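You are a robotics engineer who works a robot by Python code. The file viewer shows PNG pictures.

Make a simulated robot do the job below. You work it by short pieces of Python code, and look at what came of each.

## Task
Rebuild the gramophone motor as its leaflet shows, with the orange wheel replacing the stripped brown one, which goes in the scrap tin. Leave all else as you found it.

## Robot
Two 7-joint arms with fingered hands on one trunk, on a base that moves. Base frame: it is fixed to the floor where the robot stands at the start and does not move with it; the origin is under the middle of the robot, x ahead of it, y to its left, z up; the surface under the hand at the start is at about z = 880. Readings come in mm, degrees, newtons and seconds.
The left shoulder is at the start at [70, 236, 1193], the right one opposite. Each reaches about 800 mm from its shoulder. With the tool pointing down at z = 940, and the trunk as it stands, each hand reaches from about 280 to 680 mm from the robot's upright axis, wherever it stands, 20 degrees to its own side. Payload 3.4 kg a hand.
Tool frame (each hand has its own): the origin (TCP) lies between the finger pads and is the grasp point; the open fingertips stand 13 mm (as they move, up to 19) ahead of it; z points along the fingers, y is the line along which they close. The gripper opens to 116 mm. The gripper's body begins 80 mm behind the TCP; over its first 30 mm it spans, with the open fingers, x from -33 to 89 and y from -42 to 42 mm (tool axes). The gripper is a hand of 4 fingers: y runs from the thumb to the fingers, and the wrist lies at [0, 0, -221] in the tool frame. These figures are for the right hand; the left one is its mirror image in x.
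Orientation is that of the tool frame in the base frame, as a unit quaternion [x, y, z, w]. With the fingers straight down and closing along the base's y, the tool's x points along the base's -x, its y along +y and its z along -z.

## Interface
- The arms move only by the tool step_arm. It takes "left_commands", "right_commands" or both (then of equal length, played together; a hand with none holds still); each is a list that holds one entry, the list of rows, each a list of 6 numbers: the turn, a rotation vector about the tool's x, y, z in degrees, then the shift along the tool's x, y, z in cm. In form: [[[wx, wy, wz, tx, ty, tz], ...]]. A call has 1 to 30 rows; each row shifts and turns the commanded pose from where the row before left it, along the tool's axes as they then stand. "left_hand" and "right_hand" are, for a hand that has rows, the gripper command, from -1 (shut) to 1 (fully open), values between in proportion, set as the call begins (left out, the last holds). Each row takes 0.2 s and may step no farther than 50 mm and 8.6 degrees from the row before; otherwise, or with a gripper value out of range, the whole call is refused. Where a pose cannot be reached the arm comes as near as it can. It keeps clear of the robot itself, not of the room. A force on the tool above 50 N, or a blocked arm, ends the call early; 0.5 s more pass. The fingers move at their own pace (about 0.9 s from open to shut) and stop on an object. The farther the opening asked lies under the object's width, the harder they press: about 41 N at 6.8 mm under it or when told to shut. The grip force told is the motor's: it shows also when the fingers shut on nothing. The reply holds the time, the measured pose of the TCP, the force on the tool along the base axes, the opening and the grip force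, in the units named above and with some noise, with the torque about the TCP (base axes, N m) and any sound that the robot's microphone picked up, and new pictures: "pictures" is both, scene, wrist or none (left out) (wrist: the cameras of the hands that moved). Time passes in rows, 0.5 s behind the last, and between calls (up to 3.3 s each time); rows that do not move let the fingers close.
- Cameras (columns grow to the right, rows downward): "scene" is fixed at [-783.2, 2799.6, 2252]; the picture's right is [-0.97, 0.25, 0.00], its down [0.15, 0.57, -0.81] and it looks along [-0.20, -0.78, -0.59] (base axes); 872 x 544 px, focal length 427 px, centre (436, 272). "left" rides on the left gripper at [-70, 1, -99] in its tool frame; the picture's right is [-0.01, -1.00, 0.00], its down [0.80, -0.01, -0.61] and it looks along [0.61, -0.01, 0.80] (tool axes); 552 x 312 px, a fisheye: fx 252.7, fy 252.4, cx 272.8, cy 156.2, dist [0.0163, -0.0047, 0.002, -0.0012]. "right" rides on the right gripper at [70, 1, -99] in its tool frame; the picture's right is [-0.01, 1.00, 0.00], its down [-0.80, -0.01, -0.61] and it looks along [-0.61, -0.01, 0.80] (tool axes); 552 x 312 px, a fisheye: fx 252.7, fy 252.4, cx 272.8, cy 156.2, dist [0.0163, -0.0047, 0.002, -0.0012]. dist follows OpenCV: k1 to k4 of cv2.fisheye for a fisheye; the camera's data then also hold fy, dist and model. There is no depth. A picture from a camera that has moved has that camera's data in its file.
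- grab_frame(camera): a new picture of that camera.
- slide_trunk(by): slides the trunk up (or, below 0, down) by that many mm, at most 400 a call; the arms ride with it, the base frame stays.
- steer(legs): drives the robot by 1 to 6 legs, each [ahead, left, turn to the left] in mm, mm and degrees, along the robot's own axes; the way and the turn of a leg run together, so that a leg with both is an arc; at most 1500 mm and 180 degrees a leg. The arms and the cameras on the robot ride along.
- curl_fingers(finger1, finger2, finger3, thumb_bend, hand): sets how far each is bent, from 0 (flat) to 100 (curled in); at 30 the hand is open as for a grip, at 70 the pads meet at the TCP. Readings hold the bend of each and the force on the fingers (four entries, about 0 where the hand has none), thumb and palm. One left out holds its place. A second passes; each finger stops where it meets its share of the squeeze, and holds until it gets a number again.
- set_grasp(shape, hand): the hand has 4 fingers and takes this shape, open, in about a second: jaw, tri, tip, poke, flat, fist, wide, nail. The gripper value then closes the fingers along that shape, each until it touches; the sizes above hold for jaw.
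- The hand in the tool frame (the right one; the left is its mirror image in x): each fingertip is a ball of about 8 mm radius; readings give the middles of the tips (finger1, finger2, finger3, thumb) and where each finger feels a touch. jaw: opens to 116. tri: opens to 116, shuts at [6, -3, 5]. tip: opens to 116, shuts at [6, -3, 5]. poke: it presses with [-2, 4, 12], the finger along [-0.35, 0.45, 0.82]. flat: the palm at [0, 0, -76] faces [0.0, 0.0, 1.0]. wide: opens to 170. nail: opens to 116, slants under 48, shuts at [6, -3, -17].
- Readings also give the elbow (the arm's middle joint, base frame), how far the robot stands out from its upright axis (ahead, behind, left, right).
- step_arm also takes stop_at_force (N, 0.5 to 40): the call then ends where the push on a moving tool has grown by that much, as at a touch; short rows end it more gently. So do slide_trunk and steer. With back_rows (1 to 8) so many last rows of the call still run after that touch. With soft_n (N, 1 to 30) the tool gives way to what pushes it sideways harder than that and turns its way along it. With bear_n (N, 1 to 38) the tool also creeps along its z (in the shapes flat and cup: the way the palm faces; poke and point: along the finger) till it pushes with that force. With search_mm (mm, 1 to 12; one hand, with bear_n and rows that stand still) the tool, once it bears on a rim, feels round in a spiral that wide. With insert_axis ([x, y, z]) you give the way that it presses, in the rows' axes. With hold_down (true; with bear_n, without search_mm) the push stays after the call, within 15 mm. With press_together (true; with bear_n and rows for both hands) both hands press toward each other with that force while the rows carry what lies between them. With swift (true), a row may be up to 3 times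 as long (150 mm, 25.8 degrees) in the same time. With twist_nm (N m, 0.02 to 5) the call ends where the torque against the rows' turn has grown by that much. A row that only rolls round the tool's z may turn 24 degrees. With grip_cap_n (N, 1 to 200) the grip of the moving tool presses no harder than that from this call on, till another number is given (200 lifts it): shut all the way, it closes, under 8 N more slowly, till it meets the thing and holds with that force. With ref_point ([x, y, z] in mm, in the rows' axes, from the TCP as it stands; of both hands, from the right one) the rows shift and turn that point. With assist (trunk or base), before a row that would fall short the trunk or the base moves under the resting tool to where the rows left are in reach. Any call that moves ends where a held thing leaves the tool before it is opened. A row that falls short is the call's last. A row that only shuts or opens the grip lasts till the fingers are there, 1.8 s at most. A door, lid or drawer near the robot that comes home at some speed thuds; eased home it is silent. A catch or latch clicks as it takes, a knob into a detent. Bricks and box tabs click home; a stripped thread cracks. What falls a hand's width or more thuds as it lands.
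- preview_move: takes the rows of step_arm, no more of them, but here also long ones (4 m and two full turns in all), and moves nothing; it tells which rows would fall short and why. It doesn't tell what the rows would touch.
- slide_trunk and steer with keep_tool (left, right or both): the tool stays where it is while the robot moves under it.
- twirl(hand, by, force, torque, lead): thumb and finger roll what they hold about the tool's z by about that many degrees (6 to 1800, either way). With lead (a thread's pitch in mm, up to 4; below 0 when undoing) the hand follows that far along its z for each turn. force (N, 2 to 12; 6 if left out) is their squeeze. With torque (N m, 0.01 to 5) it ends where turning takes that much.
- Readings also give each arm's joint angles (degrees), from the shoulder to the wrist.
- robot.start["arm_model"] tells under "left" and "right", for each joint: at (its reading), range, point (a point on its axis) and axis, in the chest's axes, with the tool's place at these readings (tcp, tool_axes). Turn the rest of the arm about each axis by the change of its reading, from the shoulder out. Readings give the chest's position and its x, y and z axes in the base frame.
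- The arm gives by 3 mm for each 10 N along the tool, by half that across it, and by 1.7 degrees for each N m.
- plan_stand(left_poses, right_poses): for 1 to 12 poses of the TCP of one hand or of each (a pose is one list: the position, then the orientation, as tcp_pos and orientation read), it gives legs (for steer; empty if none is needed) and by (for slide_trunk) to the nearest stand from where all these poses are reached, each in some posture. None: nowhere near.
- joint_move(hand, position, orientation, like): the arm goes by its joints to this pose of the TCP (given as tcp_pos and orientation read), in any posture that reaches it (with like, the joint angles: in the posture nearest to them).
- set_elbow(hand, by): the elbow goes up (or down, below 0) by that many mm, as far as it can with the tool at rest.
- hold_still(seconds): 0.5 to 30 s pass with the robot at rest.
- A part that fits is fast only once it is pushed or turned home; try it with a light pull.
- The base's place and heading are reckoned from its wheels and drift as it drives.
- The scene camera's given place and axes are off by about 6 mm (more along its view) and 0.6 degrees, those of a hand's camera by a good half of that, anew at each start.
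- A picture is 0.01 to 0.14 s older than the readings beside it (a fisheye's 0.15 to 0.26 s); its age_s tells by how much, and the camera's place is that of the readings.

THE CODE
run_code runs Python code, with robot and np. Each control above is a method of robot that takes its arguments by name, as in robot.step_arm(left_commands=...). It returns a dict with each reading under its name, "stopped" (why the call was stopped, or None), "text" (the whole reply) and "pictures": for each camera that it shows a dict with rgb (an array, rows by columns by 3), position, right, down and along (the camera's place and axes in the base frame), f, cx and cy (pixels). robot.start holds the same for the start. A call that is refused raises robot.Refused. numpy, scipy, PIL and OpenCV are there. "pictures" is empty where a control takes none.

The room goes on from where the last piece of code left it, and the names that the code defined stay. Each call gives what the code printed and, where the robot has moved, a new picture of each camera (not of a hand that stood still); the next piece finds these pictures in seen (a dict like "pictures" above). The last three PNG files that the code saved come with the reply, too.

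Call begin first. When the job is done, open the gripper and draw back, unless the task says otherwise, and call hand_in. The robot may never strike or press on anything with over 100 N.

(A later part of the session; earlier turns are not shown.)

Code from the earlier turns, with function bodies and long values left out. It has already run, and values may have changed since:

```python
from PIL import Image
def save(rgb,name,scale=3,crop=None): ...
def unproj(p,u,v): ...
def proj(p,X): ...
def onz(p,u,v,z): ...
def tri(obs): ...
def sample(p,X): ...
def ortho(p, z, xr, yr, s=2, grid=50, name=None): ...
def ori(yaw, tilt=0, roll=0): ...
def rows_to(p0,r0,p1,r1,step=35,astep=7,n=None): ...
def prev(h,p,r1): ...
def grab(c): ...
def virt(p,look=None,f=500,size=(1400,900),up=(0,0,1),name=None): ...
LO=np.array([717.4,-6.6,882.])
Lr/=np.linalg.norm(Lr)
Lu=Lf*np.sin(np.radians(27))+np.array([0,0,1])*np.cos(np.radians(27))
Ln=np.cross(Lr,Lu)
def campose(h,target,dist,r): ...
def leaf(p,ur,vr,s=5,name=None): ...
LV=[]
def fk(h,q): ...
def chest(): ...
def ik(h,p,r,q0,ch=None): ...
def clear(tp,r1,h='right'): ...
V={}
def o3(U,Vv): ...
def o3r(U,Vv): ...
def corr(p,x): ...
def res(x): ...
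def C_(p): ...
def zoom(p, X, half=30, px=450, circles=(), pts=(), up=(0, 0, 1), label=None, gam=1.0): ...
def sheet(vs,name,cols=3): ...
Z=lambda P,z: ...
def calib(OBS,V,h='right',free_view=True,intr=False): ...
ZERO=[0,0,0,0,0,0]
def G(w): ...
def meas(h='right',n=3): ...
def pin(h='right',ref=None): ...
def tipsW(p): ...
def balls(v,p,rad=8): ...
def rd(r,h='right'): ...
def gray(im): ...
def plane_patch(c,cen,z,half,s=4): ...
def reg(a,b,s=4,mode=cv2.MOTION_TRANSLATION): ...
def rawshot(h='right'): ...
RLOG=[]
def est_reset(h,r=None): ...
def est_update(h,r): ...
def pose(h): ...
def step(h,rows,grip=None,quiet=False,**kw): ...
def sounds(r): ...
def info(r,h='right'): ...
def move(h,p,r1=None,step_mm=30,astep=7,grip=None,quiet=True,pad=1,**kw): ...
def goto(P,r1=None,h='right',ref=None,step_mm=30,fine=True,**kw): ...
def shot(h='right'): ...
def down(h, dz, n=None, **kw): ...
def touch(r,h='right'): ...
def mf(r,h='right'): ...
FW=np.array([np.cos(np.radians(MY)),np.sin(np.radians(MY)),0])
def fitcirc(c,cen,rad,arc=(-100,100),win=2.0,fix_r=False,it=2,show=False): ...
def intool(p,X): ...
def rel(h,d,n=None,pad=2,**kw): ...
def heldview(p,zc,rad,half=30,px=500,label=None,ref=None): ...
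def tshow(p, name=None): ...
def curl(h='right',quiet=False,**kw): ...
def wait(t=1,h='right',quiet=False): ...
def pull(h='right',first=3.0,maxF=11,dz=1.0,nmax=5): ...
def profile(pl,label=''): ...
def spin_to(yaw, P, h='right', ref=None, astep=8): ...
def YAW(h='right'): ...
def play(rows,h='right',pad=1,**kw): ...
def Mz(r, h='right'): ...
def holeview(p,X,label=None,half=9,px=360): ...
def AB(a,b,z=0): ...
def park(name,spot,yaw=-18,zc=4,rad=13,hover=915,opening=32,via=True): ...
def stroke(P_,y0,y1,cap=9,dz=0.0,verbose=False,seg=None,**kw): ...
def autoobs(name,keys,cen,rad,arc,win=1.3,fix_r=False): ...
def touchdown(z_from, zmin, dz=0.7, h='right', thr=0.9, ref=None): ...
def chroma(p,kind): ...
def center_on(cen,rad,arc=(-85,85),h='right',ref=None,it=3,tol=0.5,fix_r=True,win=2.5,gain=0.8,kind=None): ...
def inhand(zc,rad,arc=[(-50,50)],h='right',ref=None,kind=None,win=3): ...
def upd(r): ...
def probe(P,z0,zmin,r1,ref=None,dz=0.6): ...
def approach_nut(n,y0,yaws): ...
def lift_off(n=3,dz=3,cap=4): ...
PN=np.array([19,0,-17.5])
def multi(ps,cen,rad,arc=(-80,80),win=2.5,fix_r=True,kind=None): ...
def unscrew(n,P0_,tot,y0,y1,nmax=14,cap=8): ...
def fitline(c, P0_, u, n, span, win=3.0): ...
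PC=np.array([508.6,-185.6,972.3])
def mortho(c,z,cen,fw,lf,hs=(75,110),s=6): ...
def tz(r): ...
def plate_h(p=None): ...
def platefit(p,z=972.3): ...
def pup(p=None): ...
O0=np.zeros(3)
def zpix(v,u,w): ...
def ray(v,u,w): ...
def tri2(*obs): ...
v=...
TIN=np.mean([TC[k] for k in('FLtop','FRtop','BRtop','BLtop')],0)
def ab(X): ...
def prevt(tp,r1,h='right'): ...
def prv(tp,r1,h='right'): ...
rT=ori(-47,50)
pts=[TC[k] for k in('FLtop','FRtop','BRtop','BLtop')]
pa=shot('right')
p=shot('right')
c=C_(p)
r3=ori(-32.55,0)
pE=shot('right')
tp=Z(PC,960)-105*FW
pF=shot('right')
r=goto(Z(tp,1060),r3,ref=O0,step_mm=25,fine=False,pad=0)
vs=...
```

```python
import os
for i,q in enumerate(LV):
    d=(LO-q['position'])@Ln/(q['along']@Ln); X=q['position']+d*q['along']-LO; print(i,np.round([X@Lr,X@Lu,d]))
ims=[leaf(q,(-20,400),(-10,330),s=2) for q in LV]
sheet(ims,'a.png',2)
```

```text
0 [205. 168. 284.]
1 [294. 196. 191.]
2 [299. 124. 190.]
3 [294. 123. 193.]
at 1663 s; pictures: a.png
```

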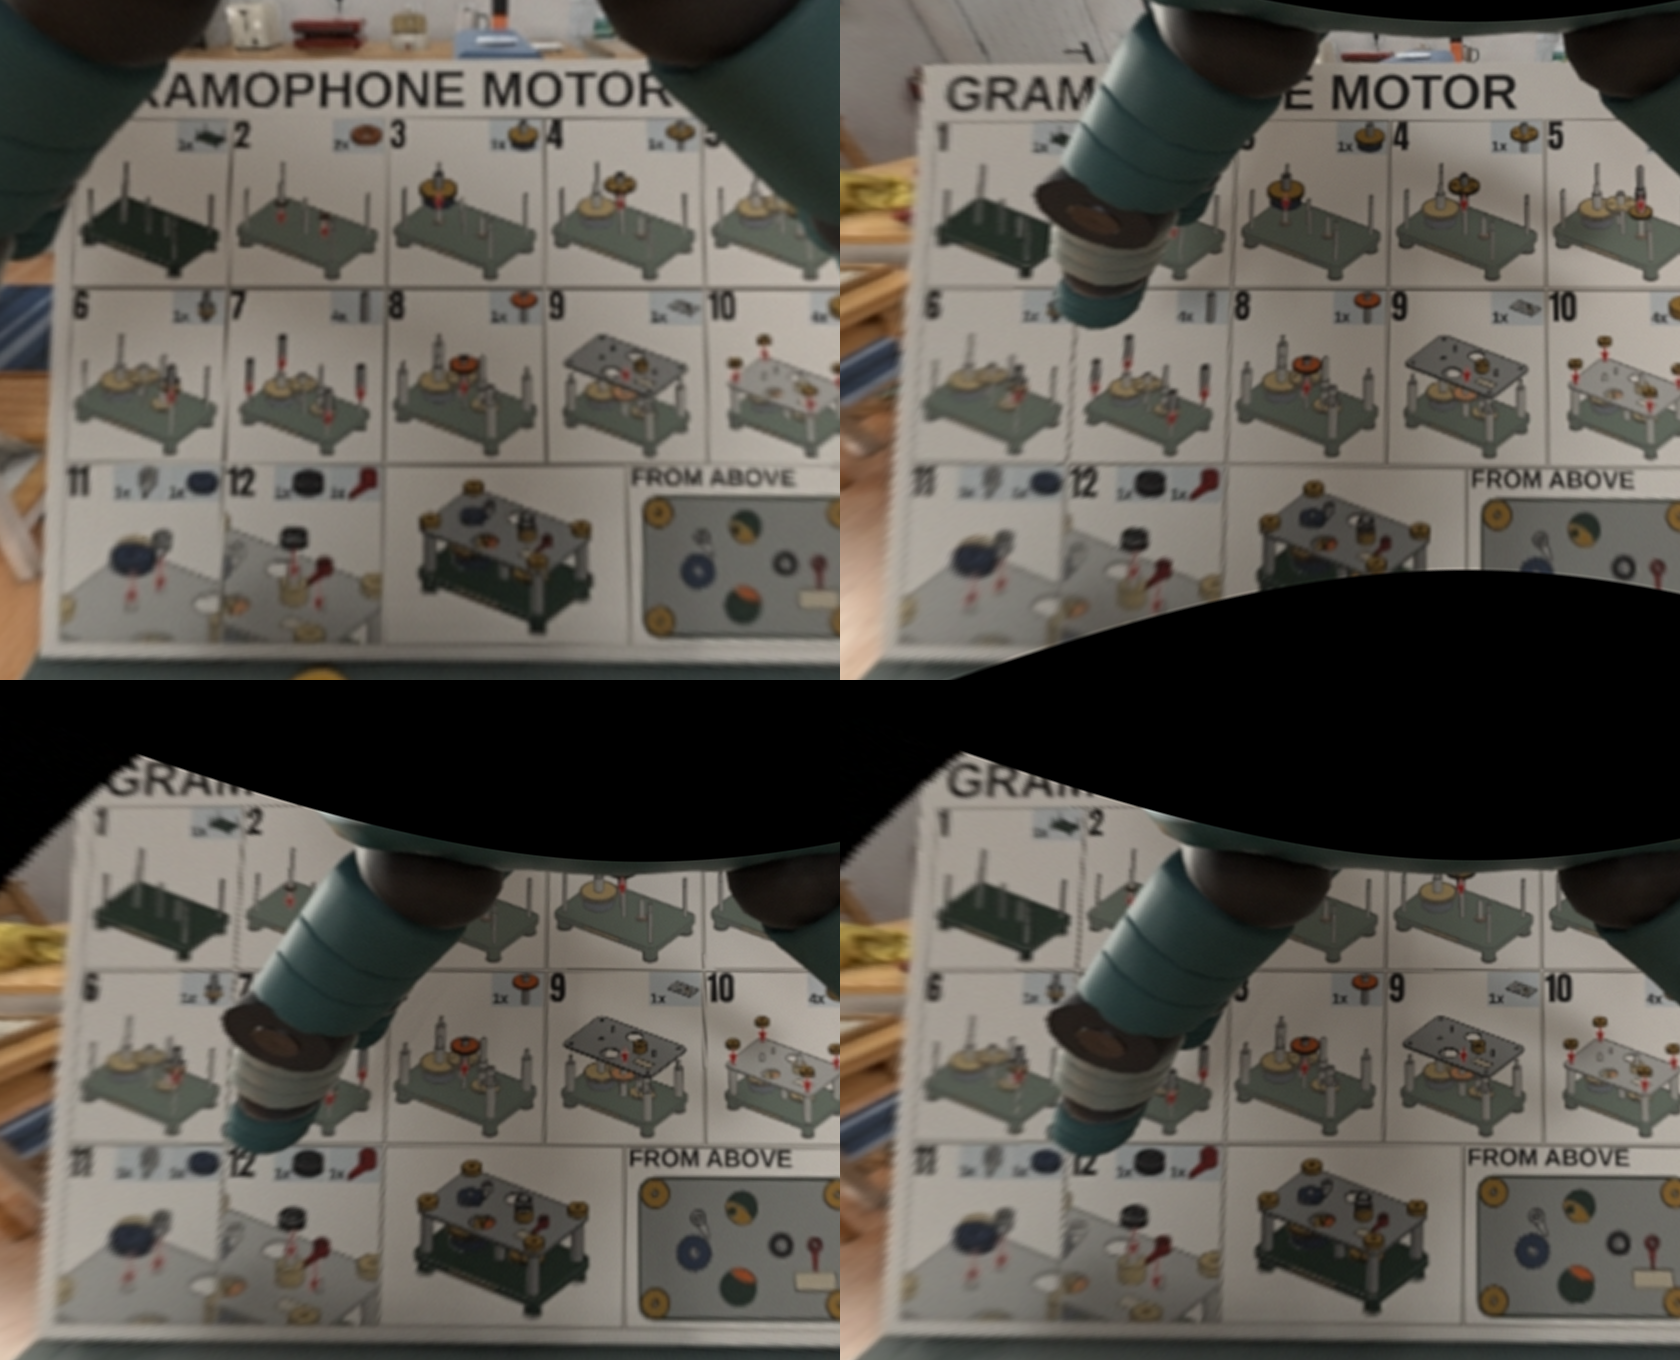

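```python
r=upd(robot.set_grasp(shape='nail',hand='right'))
r=step('right',[ZERO]*3,grip=G(30),grip_cap_n=6,quiet=True)
OW=np.array([329.4,-597,946.])
r=play(spin_to(-100,Z(OW,1040),ref=PN),pad=0)
r=goto(Z(OW,985),ori(-100),ref=PN,step_mm=15,pad=2); pa=shot('right')
r=play(spin_to(-18,Z(OW,985),ref=PN),pad=2); pb=shot('right'); print(r['right_joint angles'])
OH=multi([pa,pb],OW,6.1,arc=(-85,85),win=2.5)
OD=multi([pa,pb],Z(OW,935),22.3,arc=[(-85,-35),(35,85)],win=2.5,kind='red',fix_r=False)
sheet([zoom(C_(q),Z(OH,935),35,600,[(OH,6.1),(Z(OH,OH[2]-12),22.3)]) for q in (pa,pb)],'a.png',2)
```

```text
[65.4, 97.9, -79.4, 85.9, 94.5, -76.8, -84.1]
multi [ 330.2 -597.1  941.3] [([330.5, -597.8], 6.1, 0.25), ([329.7, -596.5], 6.1, 0.36)]
multi [ 329.2 -597.6  933.2] [([329.1, -597.5], 22.51, 0.09), ([329.3, -597.6], 23.11, 0.09)]
at 1677 s; pictures: scene, right, a.png
```

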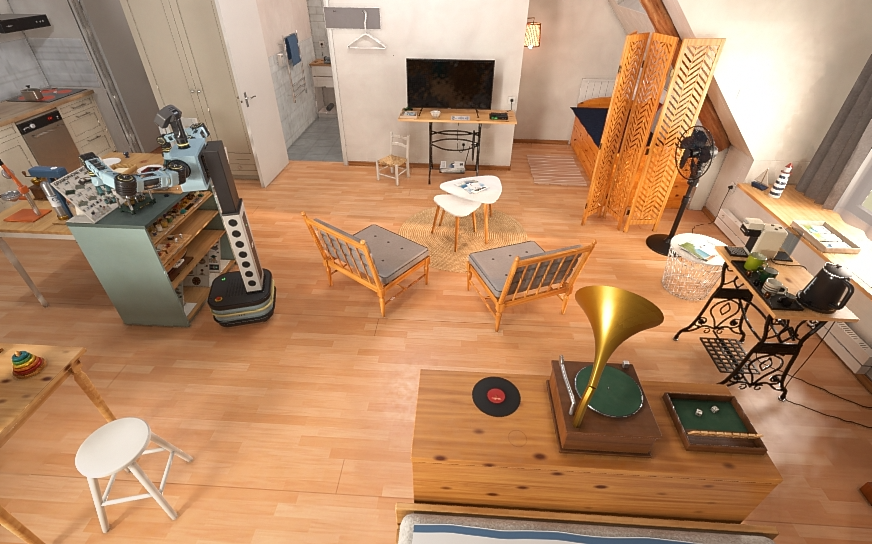

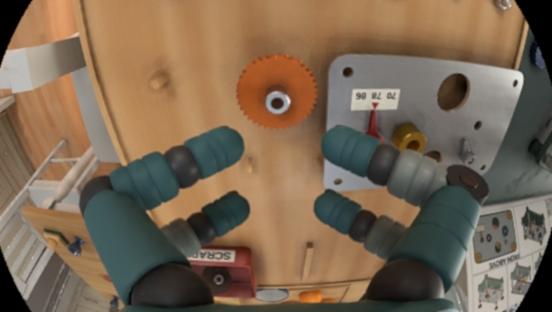

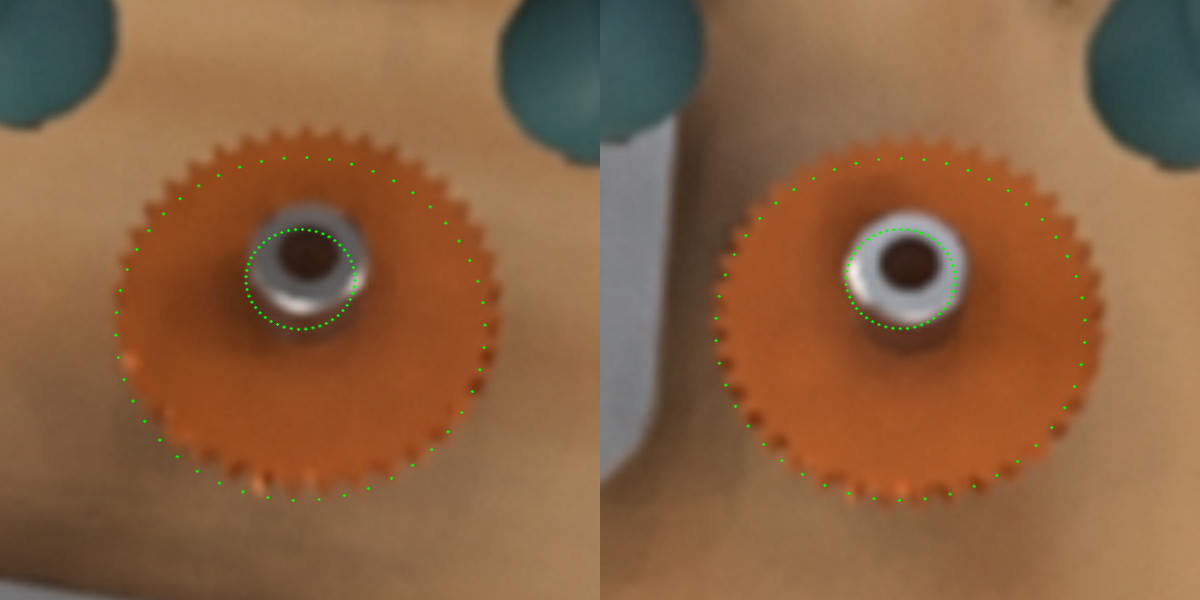

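```python
OH=multi([pa,pb],[329.3,-597.6,946],3.2,arc=(-180,176),win=1.3,fix_r=False)
assert abs(OH[2]-946)<2.5
r=step('right',[ZERO]*3,grip=G(21),quiet=True)
r=goto(Z(OH,951),ori(-18),ref=PN,step_mm=8,pad=2)
PNc=PN+[-0.4,0.6,0]
p,X=center_on(OH,3.2,arc=(-180,176),ref=PNc,win=1.3,tol=0.4)
touchdown(pin('right',PN)[2],940,dz=0.8,ref=PN)
p=shot('right'); c=C_(p); V['or_td']=p
X,rr,e=fitcirc(c,X,3.2,(-180,176),win=1.3); print(X,rr,e,intool(p,X))
sheet([zoom(c,Z(X,940),35,700,[(X,3.2)])],'a.png',1)
```

```text
multi [ 329.3 -597.8  946.4] [([329.2, -597.7], 3.3, 0.04), ([329.3, -597.9], 3.28, 0.01)]
  seen at [ 329.8 -597.1  946.4] r 3.2 fit 0.04 off [-0.44, 0.23, 0.0] pinch z 950.8
  seen at [ 330.2 -597.3  946.4] r 3.2 fit 0.03 off [0.26, -0.24, 0.0] pinch z 950.9
  touch at [ 329.5 -597.3  943.5] [ 0.  -0.4  2. ] [0.2, 0.1, 0.0, 0.1, 2.4, 0.1] [None, None, None, [17.7, -15.5, -8.2]]
[ 329.5 -597.2  946.4] 3.38 0.01 [ 18.1   0.1 -19. ]
at 1689 s; pictures: scene, right, a.png
```

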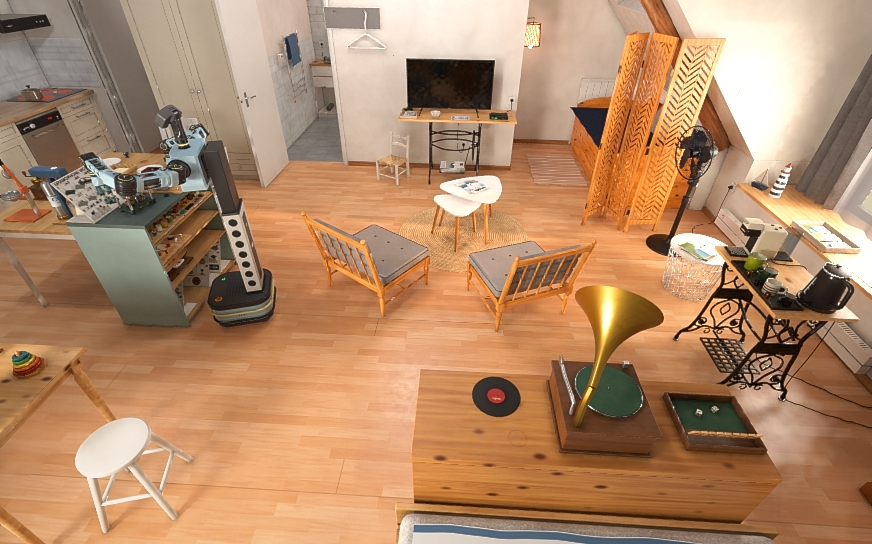

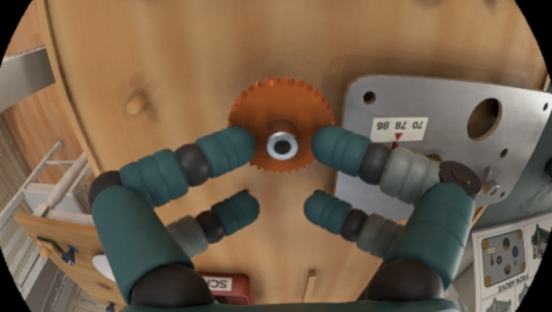

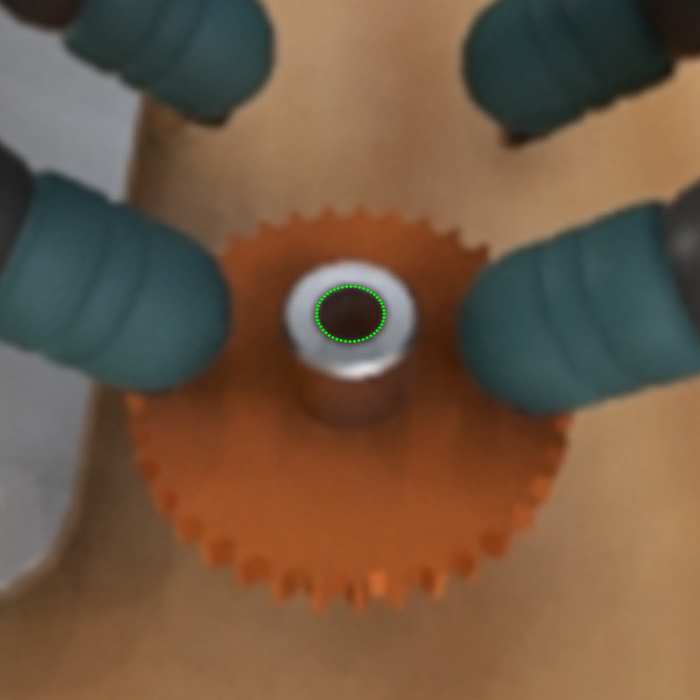

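```python
r=rel('right',[0,0,0.4],n=1,pad=2); print(mf(r),r['right_finger forces'])
r=step('right',[ZERO]*6,grip=-1,grip_cap_n=6,quiet=True); print(mf(r),r['right_finger forces'],r['right_touch'],r['right_fingertips'])
def wheel_inhand(ztop=-19.7,zdisc=-7.7):
    p=shot('right'); c=C_(p); T=lambda v:p['tcp']+p['rot'].apply(v)
    H,rh,e1=fitcirc(c,T([18.5,0.6,ztop]),3.3,(-180,176),win=1.3)
    D,rd,e2=fitcirc(chroma(c,'red'),T([18.5,0.6,zdisc+2.5]),22.0,[(95,150),(-150,-95)],win=2.0)
    print('  bore',np.round(p['rot'].inv().apply(H-p['tcp']),2).tolist(),rh,e1,' disc',np.round(p['rot'].inv().apply(D-p['tcp']),2).tolist(),rd,e2)
    return p,zoom(c,T([19,0,-12]),35,500,[(H,rh),(D,rd)])
p,v0=wheel_inhand(); V['or0']=p
for k in range(6):
    r=rel('right',[0,0,5],n=2,pad=2); F=mf(r); print(pin('right',PN),F,r['right_finger forces'][0],r['right_finger forces'][4],r['right_touch'][0],r['right_touch'][3])
    if F[2]<-2.5 or np.linalg.norm(F[:2])>2.2 or r['right_finger forces'][0]<2: break
    if k==0: p,v1=wheel_inhand()
p,v2=wheel_inhand(); V['or1']=p
sheet([v0,v1,v2],'a.png',3)
```

```text
[ 0.3 -1.   2.9] [0.1, 0.0, 0.0, 0.0, 2.7, 0.0]
[-0.  -0.4  2. ] [5.4, 0.0, 0.1, 0.1, 5.0, 0.0] [[18.7, 7.0, -16.5], None, None, [18.9, -7.0, -17.1]] [[19.3, 12.2, -17.8], [-18.1, 6.5, -18.9], [-18.5, -6.0, -19.0], [19.5, -11.7, -18.6]]
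  bore [18.05, 0.28, -19.7] 3.38 0.0  disc [18.08, 0.33, -5.2] 23.14 0.04
[ 329.6 -597.2  948.7] [ 0.   0.1 -0.5] 3.5 3.0 [19.1, 6.9, -16.3] [18.7, -5.6, -18.2]
  bore [18.66, 0.55, -19.7] 3.35 0.04  disc [18.58, 0.33, -5.2] 22.99 0.08
[ 329.6 -597.3  953.7] [-0.2 -0.  -0.3] 3.1 3.0 [19.1, 6.5, -16.8] [18.8, -6.0, -19.1]
[ 329.5 -597.3  958.7] [-0.   0.  -0.1] 2.6 2.5 [18.8, 5.5, -17.7] [19.1, -6.8, -17.3]
[ 329.5 -597.2  963.5] [-0.   0.1 -0.5] 2.6 2.6 [19.4, 6.4, -17.5] [18.5, -7.6, -16.9]
[ 329.5 -597.2  968.5] [-0.1 -0.1 -0.2] 2.5 2.5 [18.4, 6.3, -16.4] [18.7, -7.1, -17.3]
[ 329.6 -597.1  973.3] [ 0.1  0.1 -0.5] 2.5 2.6 [19.6, 6.6, -17.8] [18.9, -6.7, -17.0]
  bore [19.03, 0.21, -19.7] 3.34 0.03  disc [19.29, 0.34, -5.2] 22.65 0.1
at 1699 s; pictures: scene, right, a.png
```

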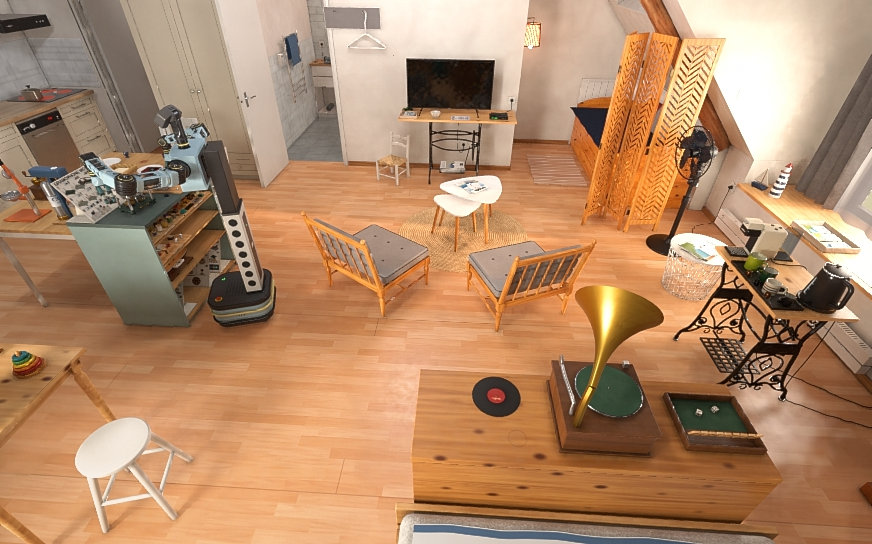

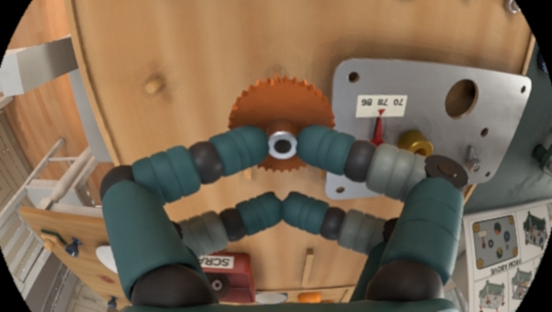

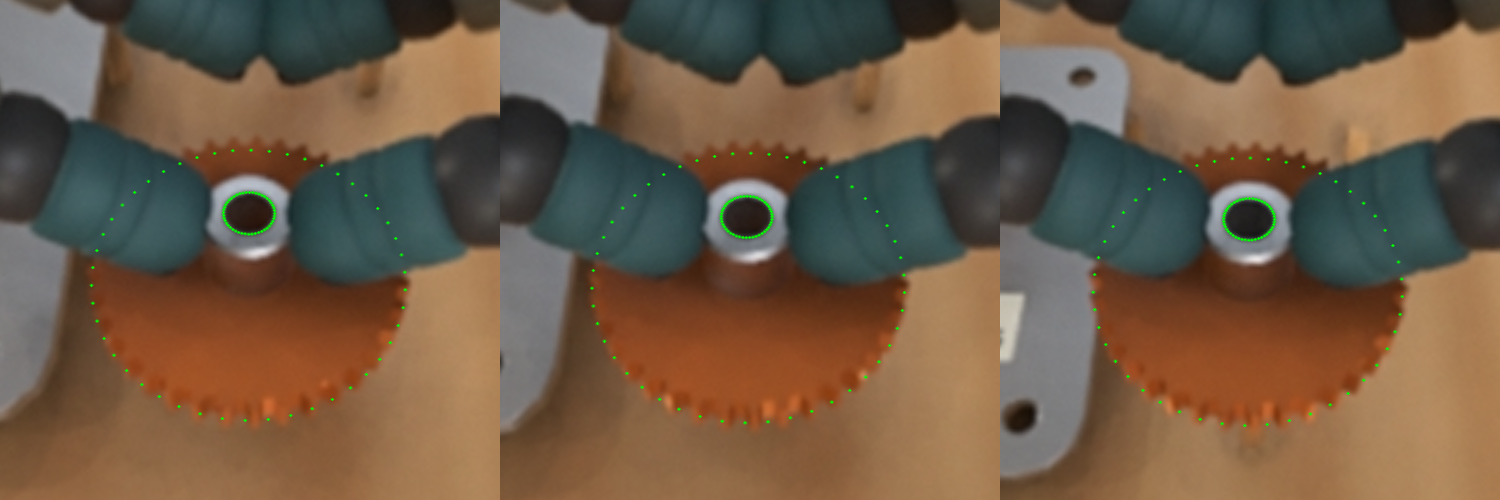

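```python
r=wait(1.0); p,v3=wheel_inhand()
r=wait(1.0); p,v4=wheel_inhand()
print(r['text'][-900:])
```

```text
wait [72.0, 76.0, 76.0, 48.0] [[18.8, 12.9, -17.3], [-19.5, 7.5, -18.4], [-19.0, -5.4, -18.1], [19.1, -12.8, -17.1]] gf 3.2 [2.5, 0.1, 0.0, 0.1, 2.6, 0.0] F [-0.26, -0.1, -0.57] [[18.3, 5.9, -16.7], None, None, [18.5, -7.6, -16.9]]
  bore [19.04, 0.21, -19.7] 3.34 0.01  disc [19.12, 0.36, -5.2] 22.69 0.08
wait [72.0, 76.0, 76.0, 48.0] [[18.8, 12.9, -17.3], [-19.5, 7.5, -18.4], [-19.0, -5.4, -18.1], [19.1, -12.8, -17.1]] gf 3.6 [2.6, 0.0, 0.0, 0.0, 2.4, 0.1] F [0.01, -0.01, -0.55] [[18.9, 5.5, -16.8], None, None, [18.9, -7.6, -17.1]]
  bore [19.03, 0.22, -19.7] 3.34 0.01  disc [19.25, 0.33, -5.2] 22.66 0.08
03.4, -9.2]
left_elbow: [247.7, 439.7, 1295.1]
right_tcp_pos: [347.9, -602.4, 954.8]
right_orientation: [0.155, 0.988, 0.002, 0.001]
right_contact_force: [0.4, 0.1, -0.9]
right_mean force: [0.01, -0.01, -0.55]
right_moment: [-0.03, 0.0, 0.02]
right_grip_width: 5.7
right_grip_force: 3.6
right_shape: nail
right_bend: [72.0, 76.0, 76.0, 48.0]
right_finger forces: [2.6, 0.0, 0.0, 0.0, 2.4, 0.1]
right_fingertips: [[18.8, 12.9, -17.3], [-19.5, 7.5, -18.4], [-19.0, -5.4, -18.1], [19.1, -12.8, -17.1]]
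right_touch: [[18.9, 5.5, -16.8], -, -, [18.9, -7.6, -17.1]]
right_joint angles: [63.6, 97.7, -79.6, 85.6, 94.9, -74.4, -84.7]
right_elbow: [66.6, -509.7, 1259.4]
trunk travel left (down, up): [-755.0, 185.0]
robot x, y, heading: [0.3, 0.8, -0.2]
stands out: [548.0, 263.0, 504.0, 672.0]
chest position: [3.3, -0.8, 1248.1]
chest axes: [[1.0, 0.0, -0.0021], [0.0, 1.0, 0.0011], [0.0021, -0.0011, 1.0]]
at 1702 s; pictures: scene
```

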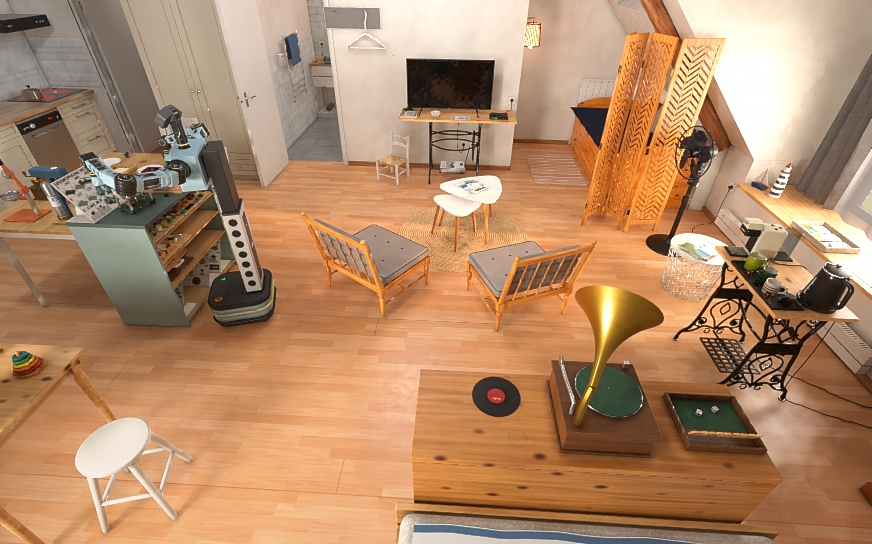

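```python
r=goto(Z(OH,1020),ori(-18),ref=PN,step_mm=10,pad=0,fine=False)
r=play(spin_to(0,[400,-420,1075],ref=PN),pad=0); print(r['right_finger forces'])
r=play(spin_to(60,[460,-260,1075],ref=PN),pad=0); print(r['right_finger forces'])
POST=np.array([501.2,-184.65,958.5]); PW=np.array([19.2,0.4,-17.5])
r=play(spin_to(123,Z(POST,1075),ref=PW),pad=1); print(r['right_finger forces'],r['right_joint angles'])
r=goto(Z(POST,1033.5),ori(123),ref=PW,step_mm=8,pad=2); print(mf(r),r['right_finger forces'],r['right_touch'])
p,v=wheel_inhand(); V['or2']=p; c=C_(p)
print(V['brl12']['tcp'],p['tcp'])
for q in (V['brl12'],p):
    cc=C_(q); print(fitcirc(cc,[532.9,-180.2,968],3.3,(-180,176),win=1.5),fitcirc(cc,[473.7,-226.6,968],3.3,(-180,176),win=1.5))
sheet([v,zoom(C_(V['brl12']),POST,40,500,pts=[POST]),zoom(c,POST,40,500,pts=[POST])],'a.png',3)
```

```text
r t 1704.7 pos [368.8, -548.9, 1019.3] yaw -12.6 F [0.9, -0.6, 0.1] M [-0.01, 0.04, -0.02] w 0.0 gf 3.9 ff [0.0, 0.1, 0.0, 0.1, 0.0, 0.0] stop stopped in row 5 (right hand): the held thing left the tool; the commanded pose is now the measured one
   ! stopped in row 5 (right hand): the held thing left the tool; the commanded pose is now the measured one
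[0.0, 0.1, 0.0, 0.1, 0.0, 0.0]
[0.1, 0.0, 0.0, 0.0, 0.0, 0.0]
[0.1, 0.0, 0.0, 0.0, 0.0, 0.0] [79.7, 40.1, -71.0, 96.9, 83.0, -103.0, -158.3]
Traceback (most recent call last):
  File "code128", line 6, in <module>
    r=goto(Z(POST,1033.5),ori(123),ref=PW,step_mm=8,pad=2); print(mf(r),r['right_finger forces'],r['right_touch'])
                                                                                                 ~^^^^^^^^^^^^^^^
KeyError: 'right_touch'
at 1713 s; pictures: scene, right
```

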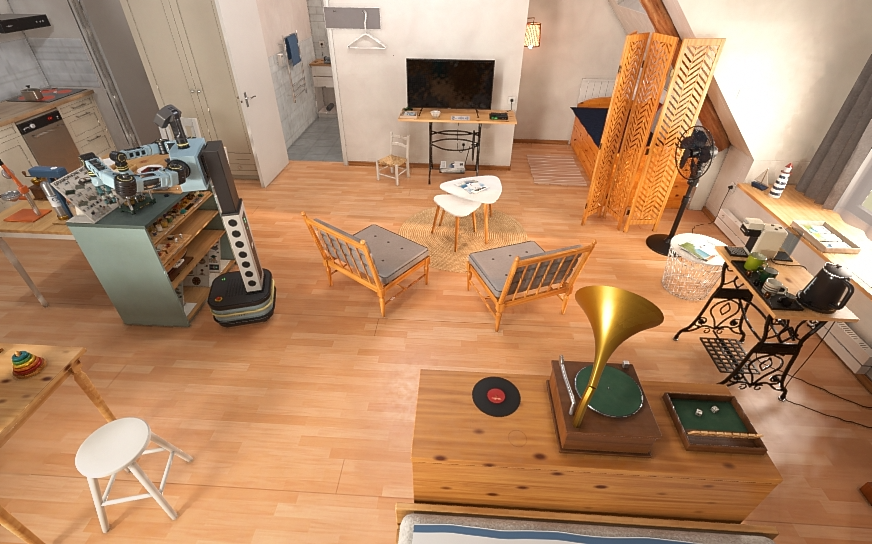

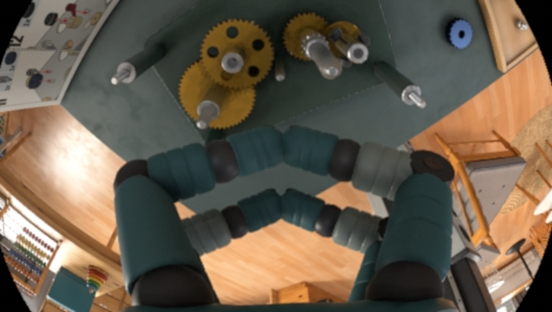

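```python
for x in RLOG[-8:]: print(x[1],x[2],x[7])
r=rel('right',[0,0,45],n=3,pad=0)
r=upd(robot.set_grasp(shape='jaw',hand='right'))
r=play(spin_to(40,[460,-280,1080],ref=O0),pad=0)
r=play(spin_to(-18,[385,-540,1070],ref=O0),pad=2)
p=shot('right'); V['drop1']=p
Image.fromarray(p['rgb']).resize((1104,624),Image.LANCZOS).save('a.png')
ortho(C_(p),895,(200,620),(-780,-340),s=2,name='b.png');
```

```text
1697.5 [347.4, -602.9, 950.7] [-0.5, 0.1, -1.2]
1698.4 [348.0, -602.3, 954.8] [0.5, -0.3, 0.5]
1703.4 [346.6, -603.8, 1003.0] [-0.5, -0.8, -0.3]
1704.7 [368.8, -548.9, 1019.3] [0.9, -0.6, 0.1]
1708.6 [470.2, -242.2, 1057.4] [-0.6, 1.0, 0.2]
1710.7 [493.9, -166.3, 1057.3] [0.1, -0.6, -0.6]
1712.4 [491.1, -167.3, 1014.6] [0.0, -0.6, 1.5]
1712.9 [491.5, -167.2, 1014.6] [0.4, 1.0, 0.5]
at 1722 s; pictures: scene, right, a.png, b.png
```

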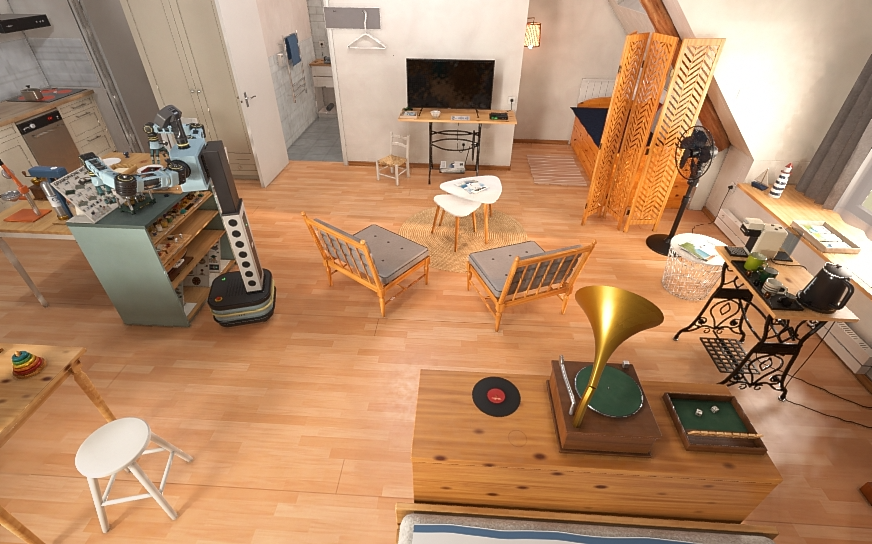

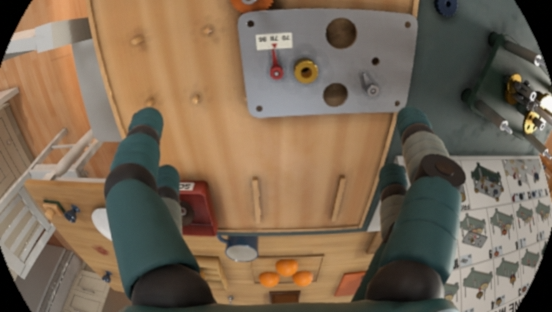

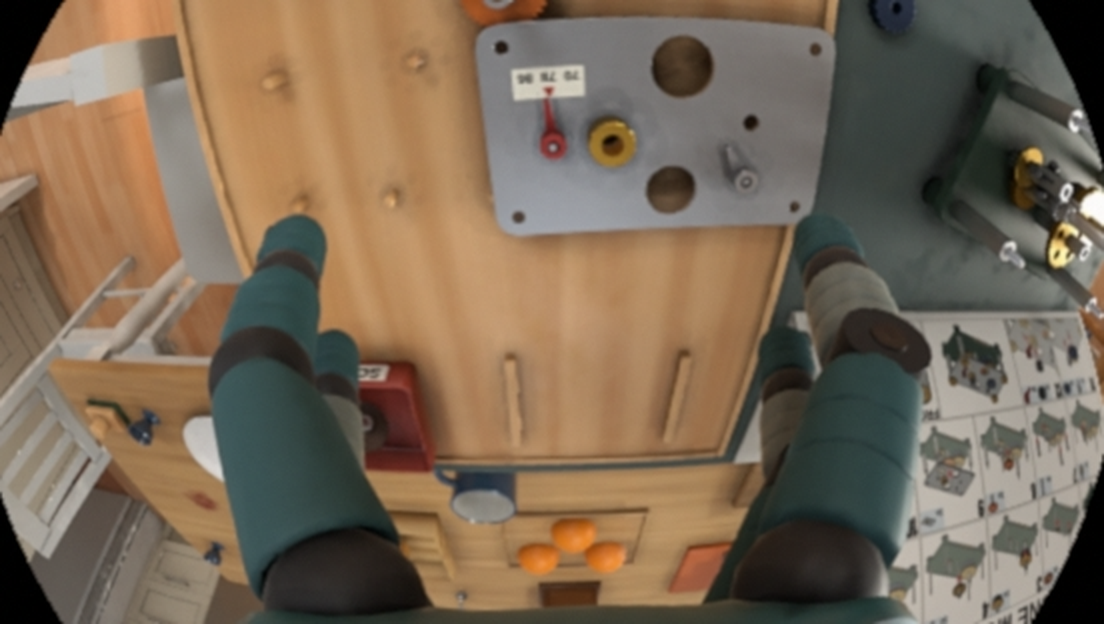

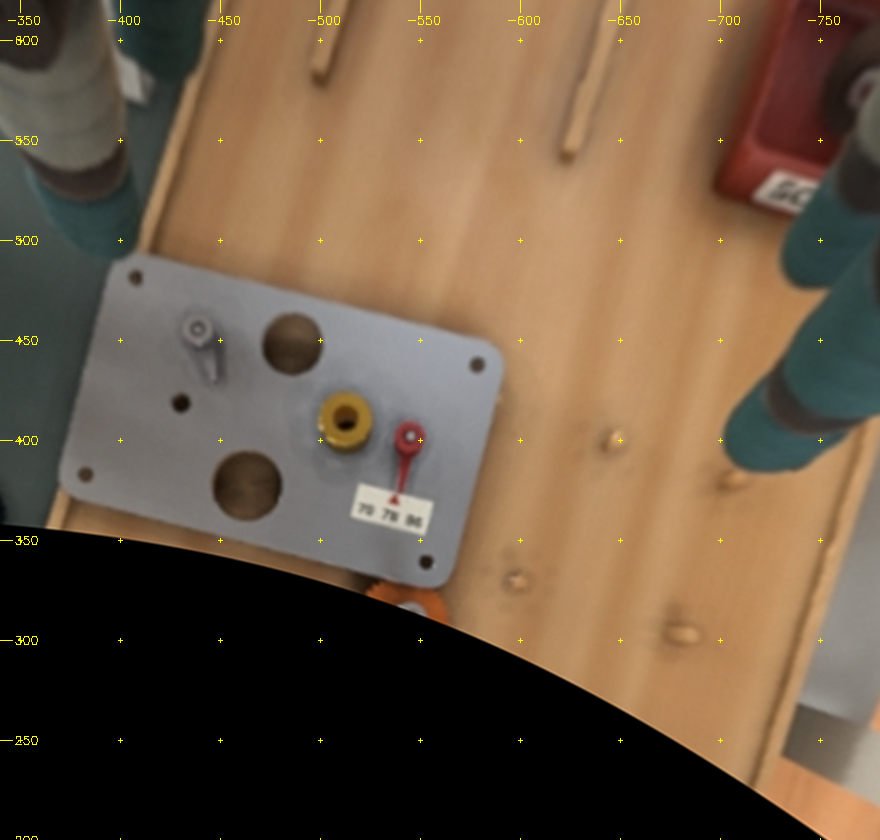

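```python
r=play(spin_to(-18,[345,-552,1020],ref=O0),pad=2); pa=shot('right'); V['drop2']=pa
r=play(spin_to(-108,[318,-545,1015],ref=O0),pad=2); pb=shot('right'); V['drop3']=pb
r=play(spin_to(55,[318,-530,1015],ref=O0),pad=2); pc=shot('right'); V['drop4']=pc; print(r['right_joint angles'])
DV=[zoom(C_(q),[315,-545,905],60,600,gam=0.85) for q in (pa,pb,pc)]
sheet(DV,'a.png',3)
ortho(C_(pa),895,(190,420),(-700,-380),s=4,name='b.png');
```

```text
[70.6, 108.4, -78.1, 108.7, 93.8, -81.9, -144.3]
at 1732 s; pictures: scene, right, a.png, b.png
```

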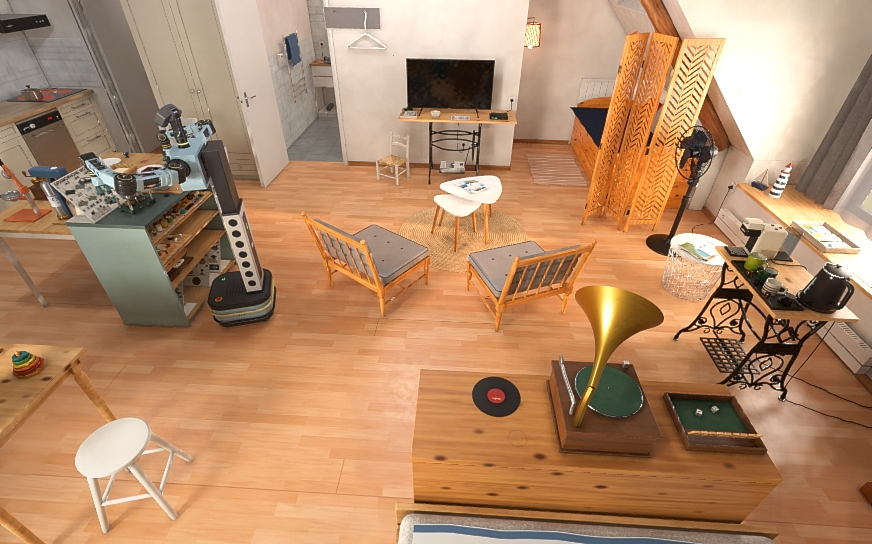

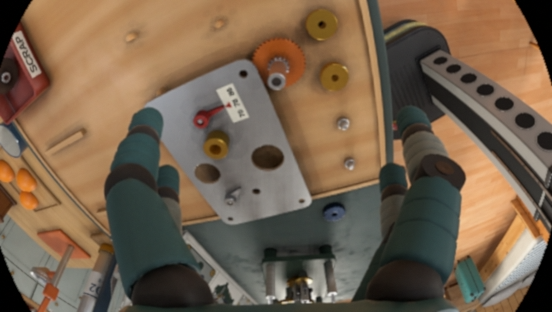

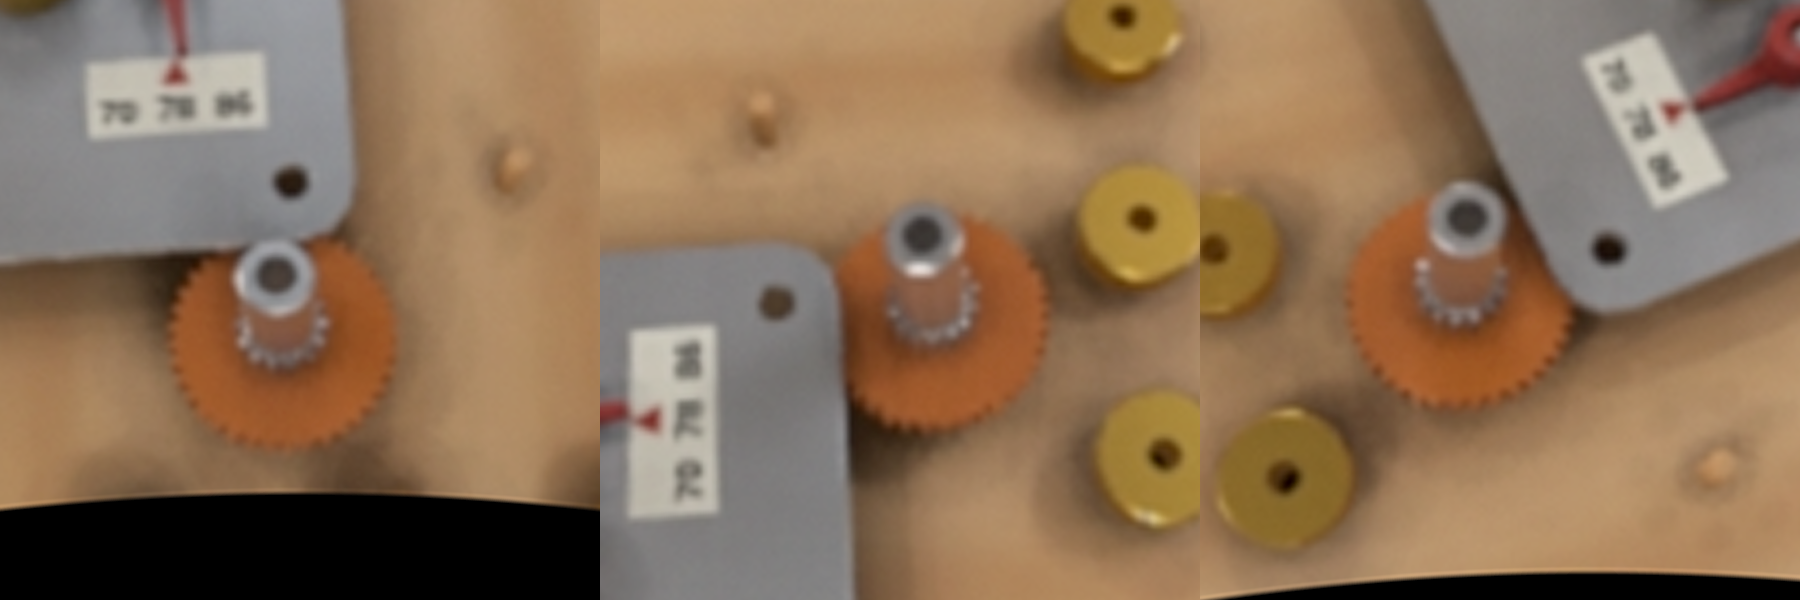

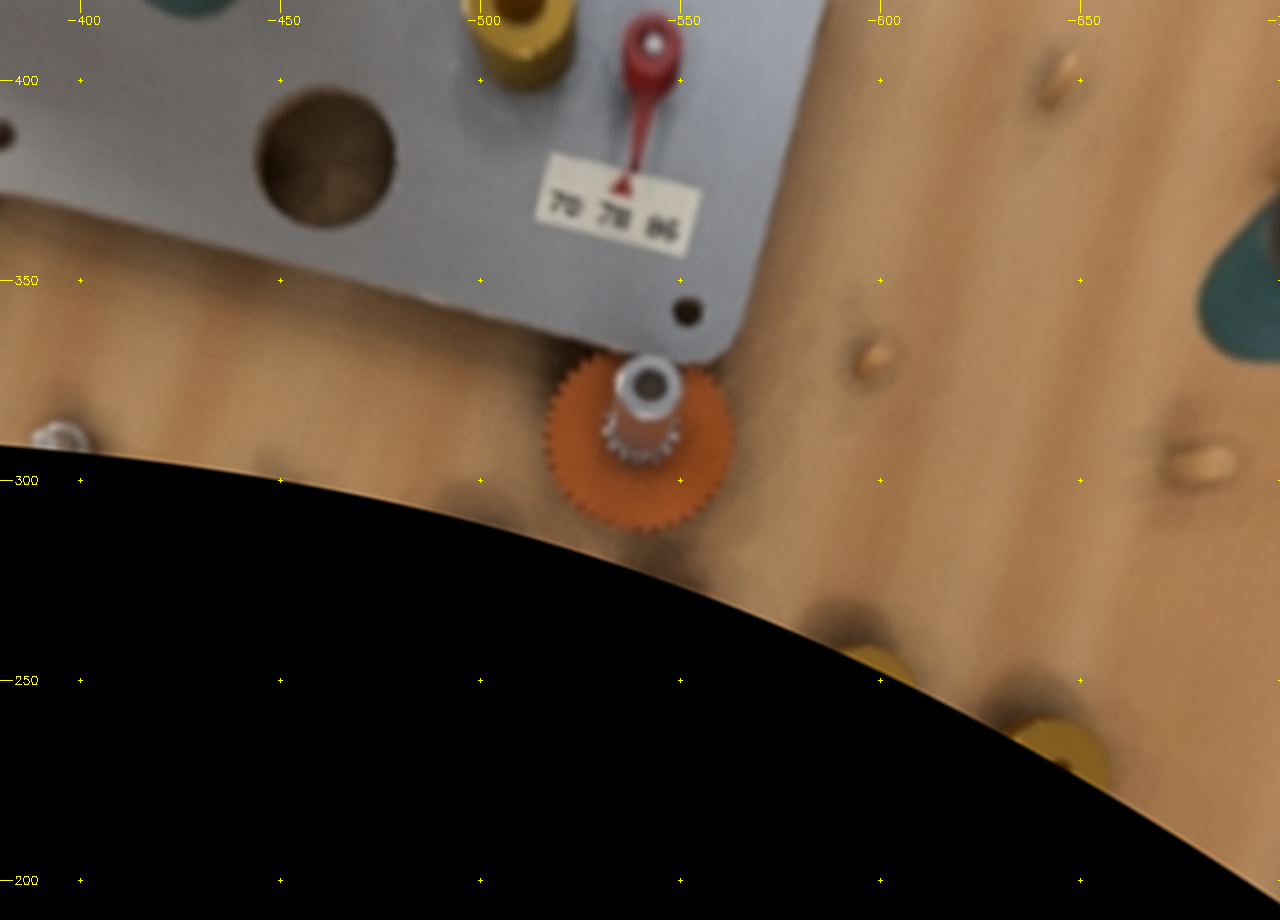

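```python
ps=[V['drop2'],V['drop3'],V['drop4']]
E0,e=tri2((DV[0],276,275),(DV[1],921-600,237),(DV[2],1466-1200,217)); print('tube end',E0,e)
D0,e=tri2((DV[0],283,337),(DV[1],936-600,320),(DV[2],1460-1200,299)); print('disc',D0,e)
TE=multi(ps,E0,3.3,arc=(-180,176),win=1.3,fix_r=False)
def fitarc(p,cen,rad,a0,a1,kind=None,**kw):
    c=C_(p); away=np.degrees(np.arctan2(*(np.array(cen)-c['position'])[1::-1]))
    return fitcirc(chroma(c,kind) if kind else c,cen,rad,(a0-away,a1-away),**kw)
for z in (903,906):
    print(z,[fitarc(p,Z(D0,z),22,50,280,kind='red',win=2.5) for p in ps])
ax=(TE-D0)/np.linalg.norm(TE-D0); print('axis',np.round(ax,3),np.degrees(np.arccos(ax[2])),np.linalg.norm(TE-D0),ab(TE),ab(D0))
# plate windows / holes
WFp=multi(ps,[378,-463,909],17,arc=(-180,176),win=3,fix_r=False)
WBp=multi([V['drop1'],V['drop4'],V['plpark4']],[444,-486,909],15,arc=(-80,80),win=3,fix_r=False)
print(multi([V['plpark4'],V['or1']],WFp,17,arc=(-80,80),win=3,fix_r=False))
```

```text
tube end [ 312.3 -540.   945.9] [0.29, 0.64, 0.47]
disc [ 309.2 -539.5  902.8] [0.12, 0.03, 0.12]
multi [ 312.2 -540.2  946.3] [([312.0, -540.1], 3.18, 0.04), ([312.7, -540.5], 3.22, 0.05), ([312.0, -540.0], 3.22, 0.05)]
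903 [(array([ 309.7, -539.6,  903. ]), 22.82, 0.19), (array([ 310.6, -540.7,  903. ]), 23.97, 0.25), (array([ 309.1, -539.2,  903. ]), 22.77, 0.14)]
906 [(array([ 309.1, -539.5,  906. ]), 22.5, 0.21), (array([ 311. , -539.7,  906. ]), 23.64, 0.27), (array([ 308.7, -540. ,  906. ]), 22.46, 0.13)]
axis [ 0.1 -0.   1. ] 4.120101356357186 43.5945895269506 [ 463.9 -417.2] [ 460.7 -417.5]
code28:14: RuntimeWarning: invalid value encountered in divide
  j=g.argmax(1); wt=np.minimum(g.max(1)/np.median(g.max(1)),1.3)*((j>1)&(j<len(rs)-2)); E=X[np.arange(len(t)),j][:,:2]
Traceback (most recent call last):
  File "code131", line 12, in <module>
    WFp=multi(ps,[378,-463,909],17,arc=(-180,176),win=3,fix_r=False)
  File "code67", line 13, in multi
    c=C_(p); X,rr,e=fitcirc(chroma(c,kind) if kind else c,cen,rad,arc,win=win,fix_r=fix_r); d=X-c['position']; d/=np.linalg.norm(d)
                    ~~~~~~~^^^^^^^^^^^^^^^^^^^^^^^^^^^^^^^^^^^^^^^^^^^^^^^^^^^^^^^^^^^^^^^
  File "code28", line 16, in fitcirc
    s=least_squares(f,[cen[0],cen[1],rad],loss='cauchy',f_scale=0.15); cen[:2]=s.x[:2]
ValueError: Residuals are not finite in the initial point.
at 1732 s; pictures: none, as the robot has not moved
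```

```python
def play(rows,h='right',pad=1,**kw):
    rows=rows+[ZERO]*pad; kw.setdefault('quiet',True)
    while rows:
        r=step(h,rows[:30],**kw); rows=rows[30:]
        if 'out of reach' in r['text'] or (r['stopped'] and not any(k in kw for k in('stop_at_force','twist_nm'))): raise RuntimeError('play stopped')
        if r['stopped']: break
    return r
def rep(r,tag='',ref=None): print(tag,pin('right',ref),'F',mf(r),'ff',r['right_finger forces'][:5],[t for t in r.get('right_touch',[]) if t])
Aa=np.array([0.951,-0.309,0]); Bb=np.array([0.309,0.951,0])
ax=np.array([0.07,-0.013,0.9975]); PT_=TE-11.5*ax; print(PT_)
r=play(spin_to(-108,[318,-540,1015],ref=O0),pad=0)
r=upd(robot.set_grasp(shape='tip',hand='right'))
r=step('right',[ZERO]*4,grip=G(24),grip_cap_n=8,quiet=True)
rA=ori(-108,40)
r=goto(Z(PT_,985),rA,step_mm=15,fine=False,pad=0); r=goto(Z(PT_,955),rA,step_mm=8,pad=2); rep(r); print(r['right_joint angles'])
p=shot('right'); c=C_(p); V['inv1']=p
X,rr,e=fitcirc(c,TE,3.25,(-180,176),win=1.3); print(X,rr,e)
sheet([zoom(c,Z(PT_,930),45,800,[(TE,6.1)],pts=[pin()])],'a.png',1)
```

```text
[ 311.4 -540.1  934.8]
 [ 311.4 -540.1  954.9] F [ 0.  -0.1 -0.2] ff [0.1, 0.0, 0.0, 0.1, 0.0] []
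[53.4, 93.8, -75.8, 117.3, 53.2, -97.8, 46.7]
[ 312.7 -539.6  946.3] 3.26 0.14
at 1744 s; pictures: scene, right, a.png
```

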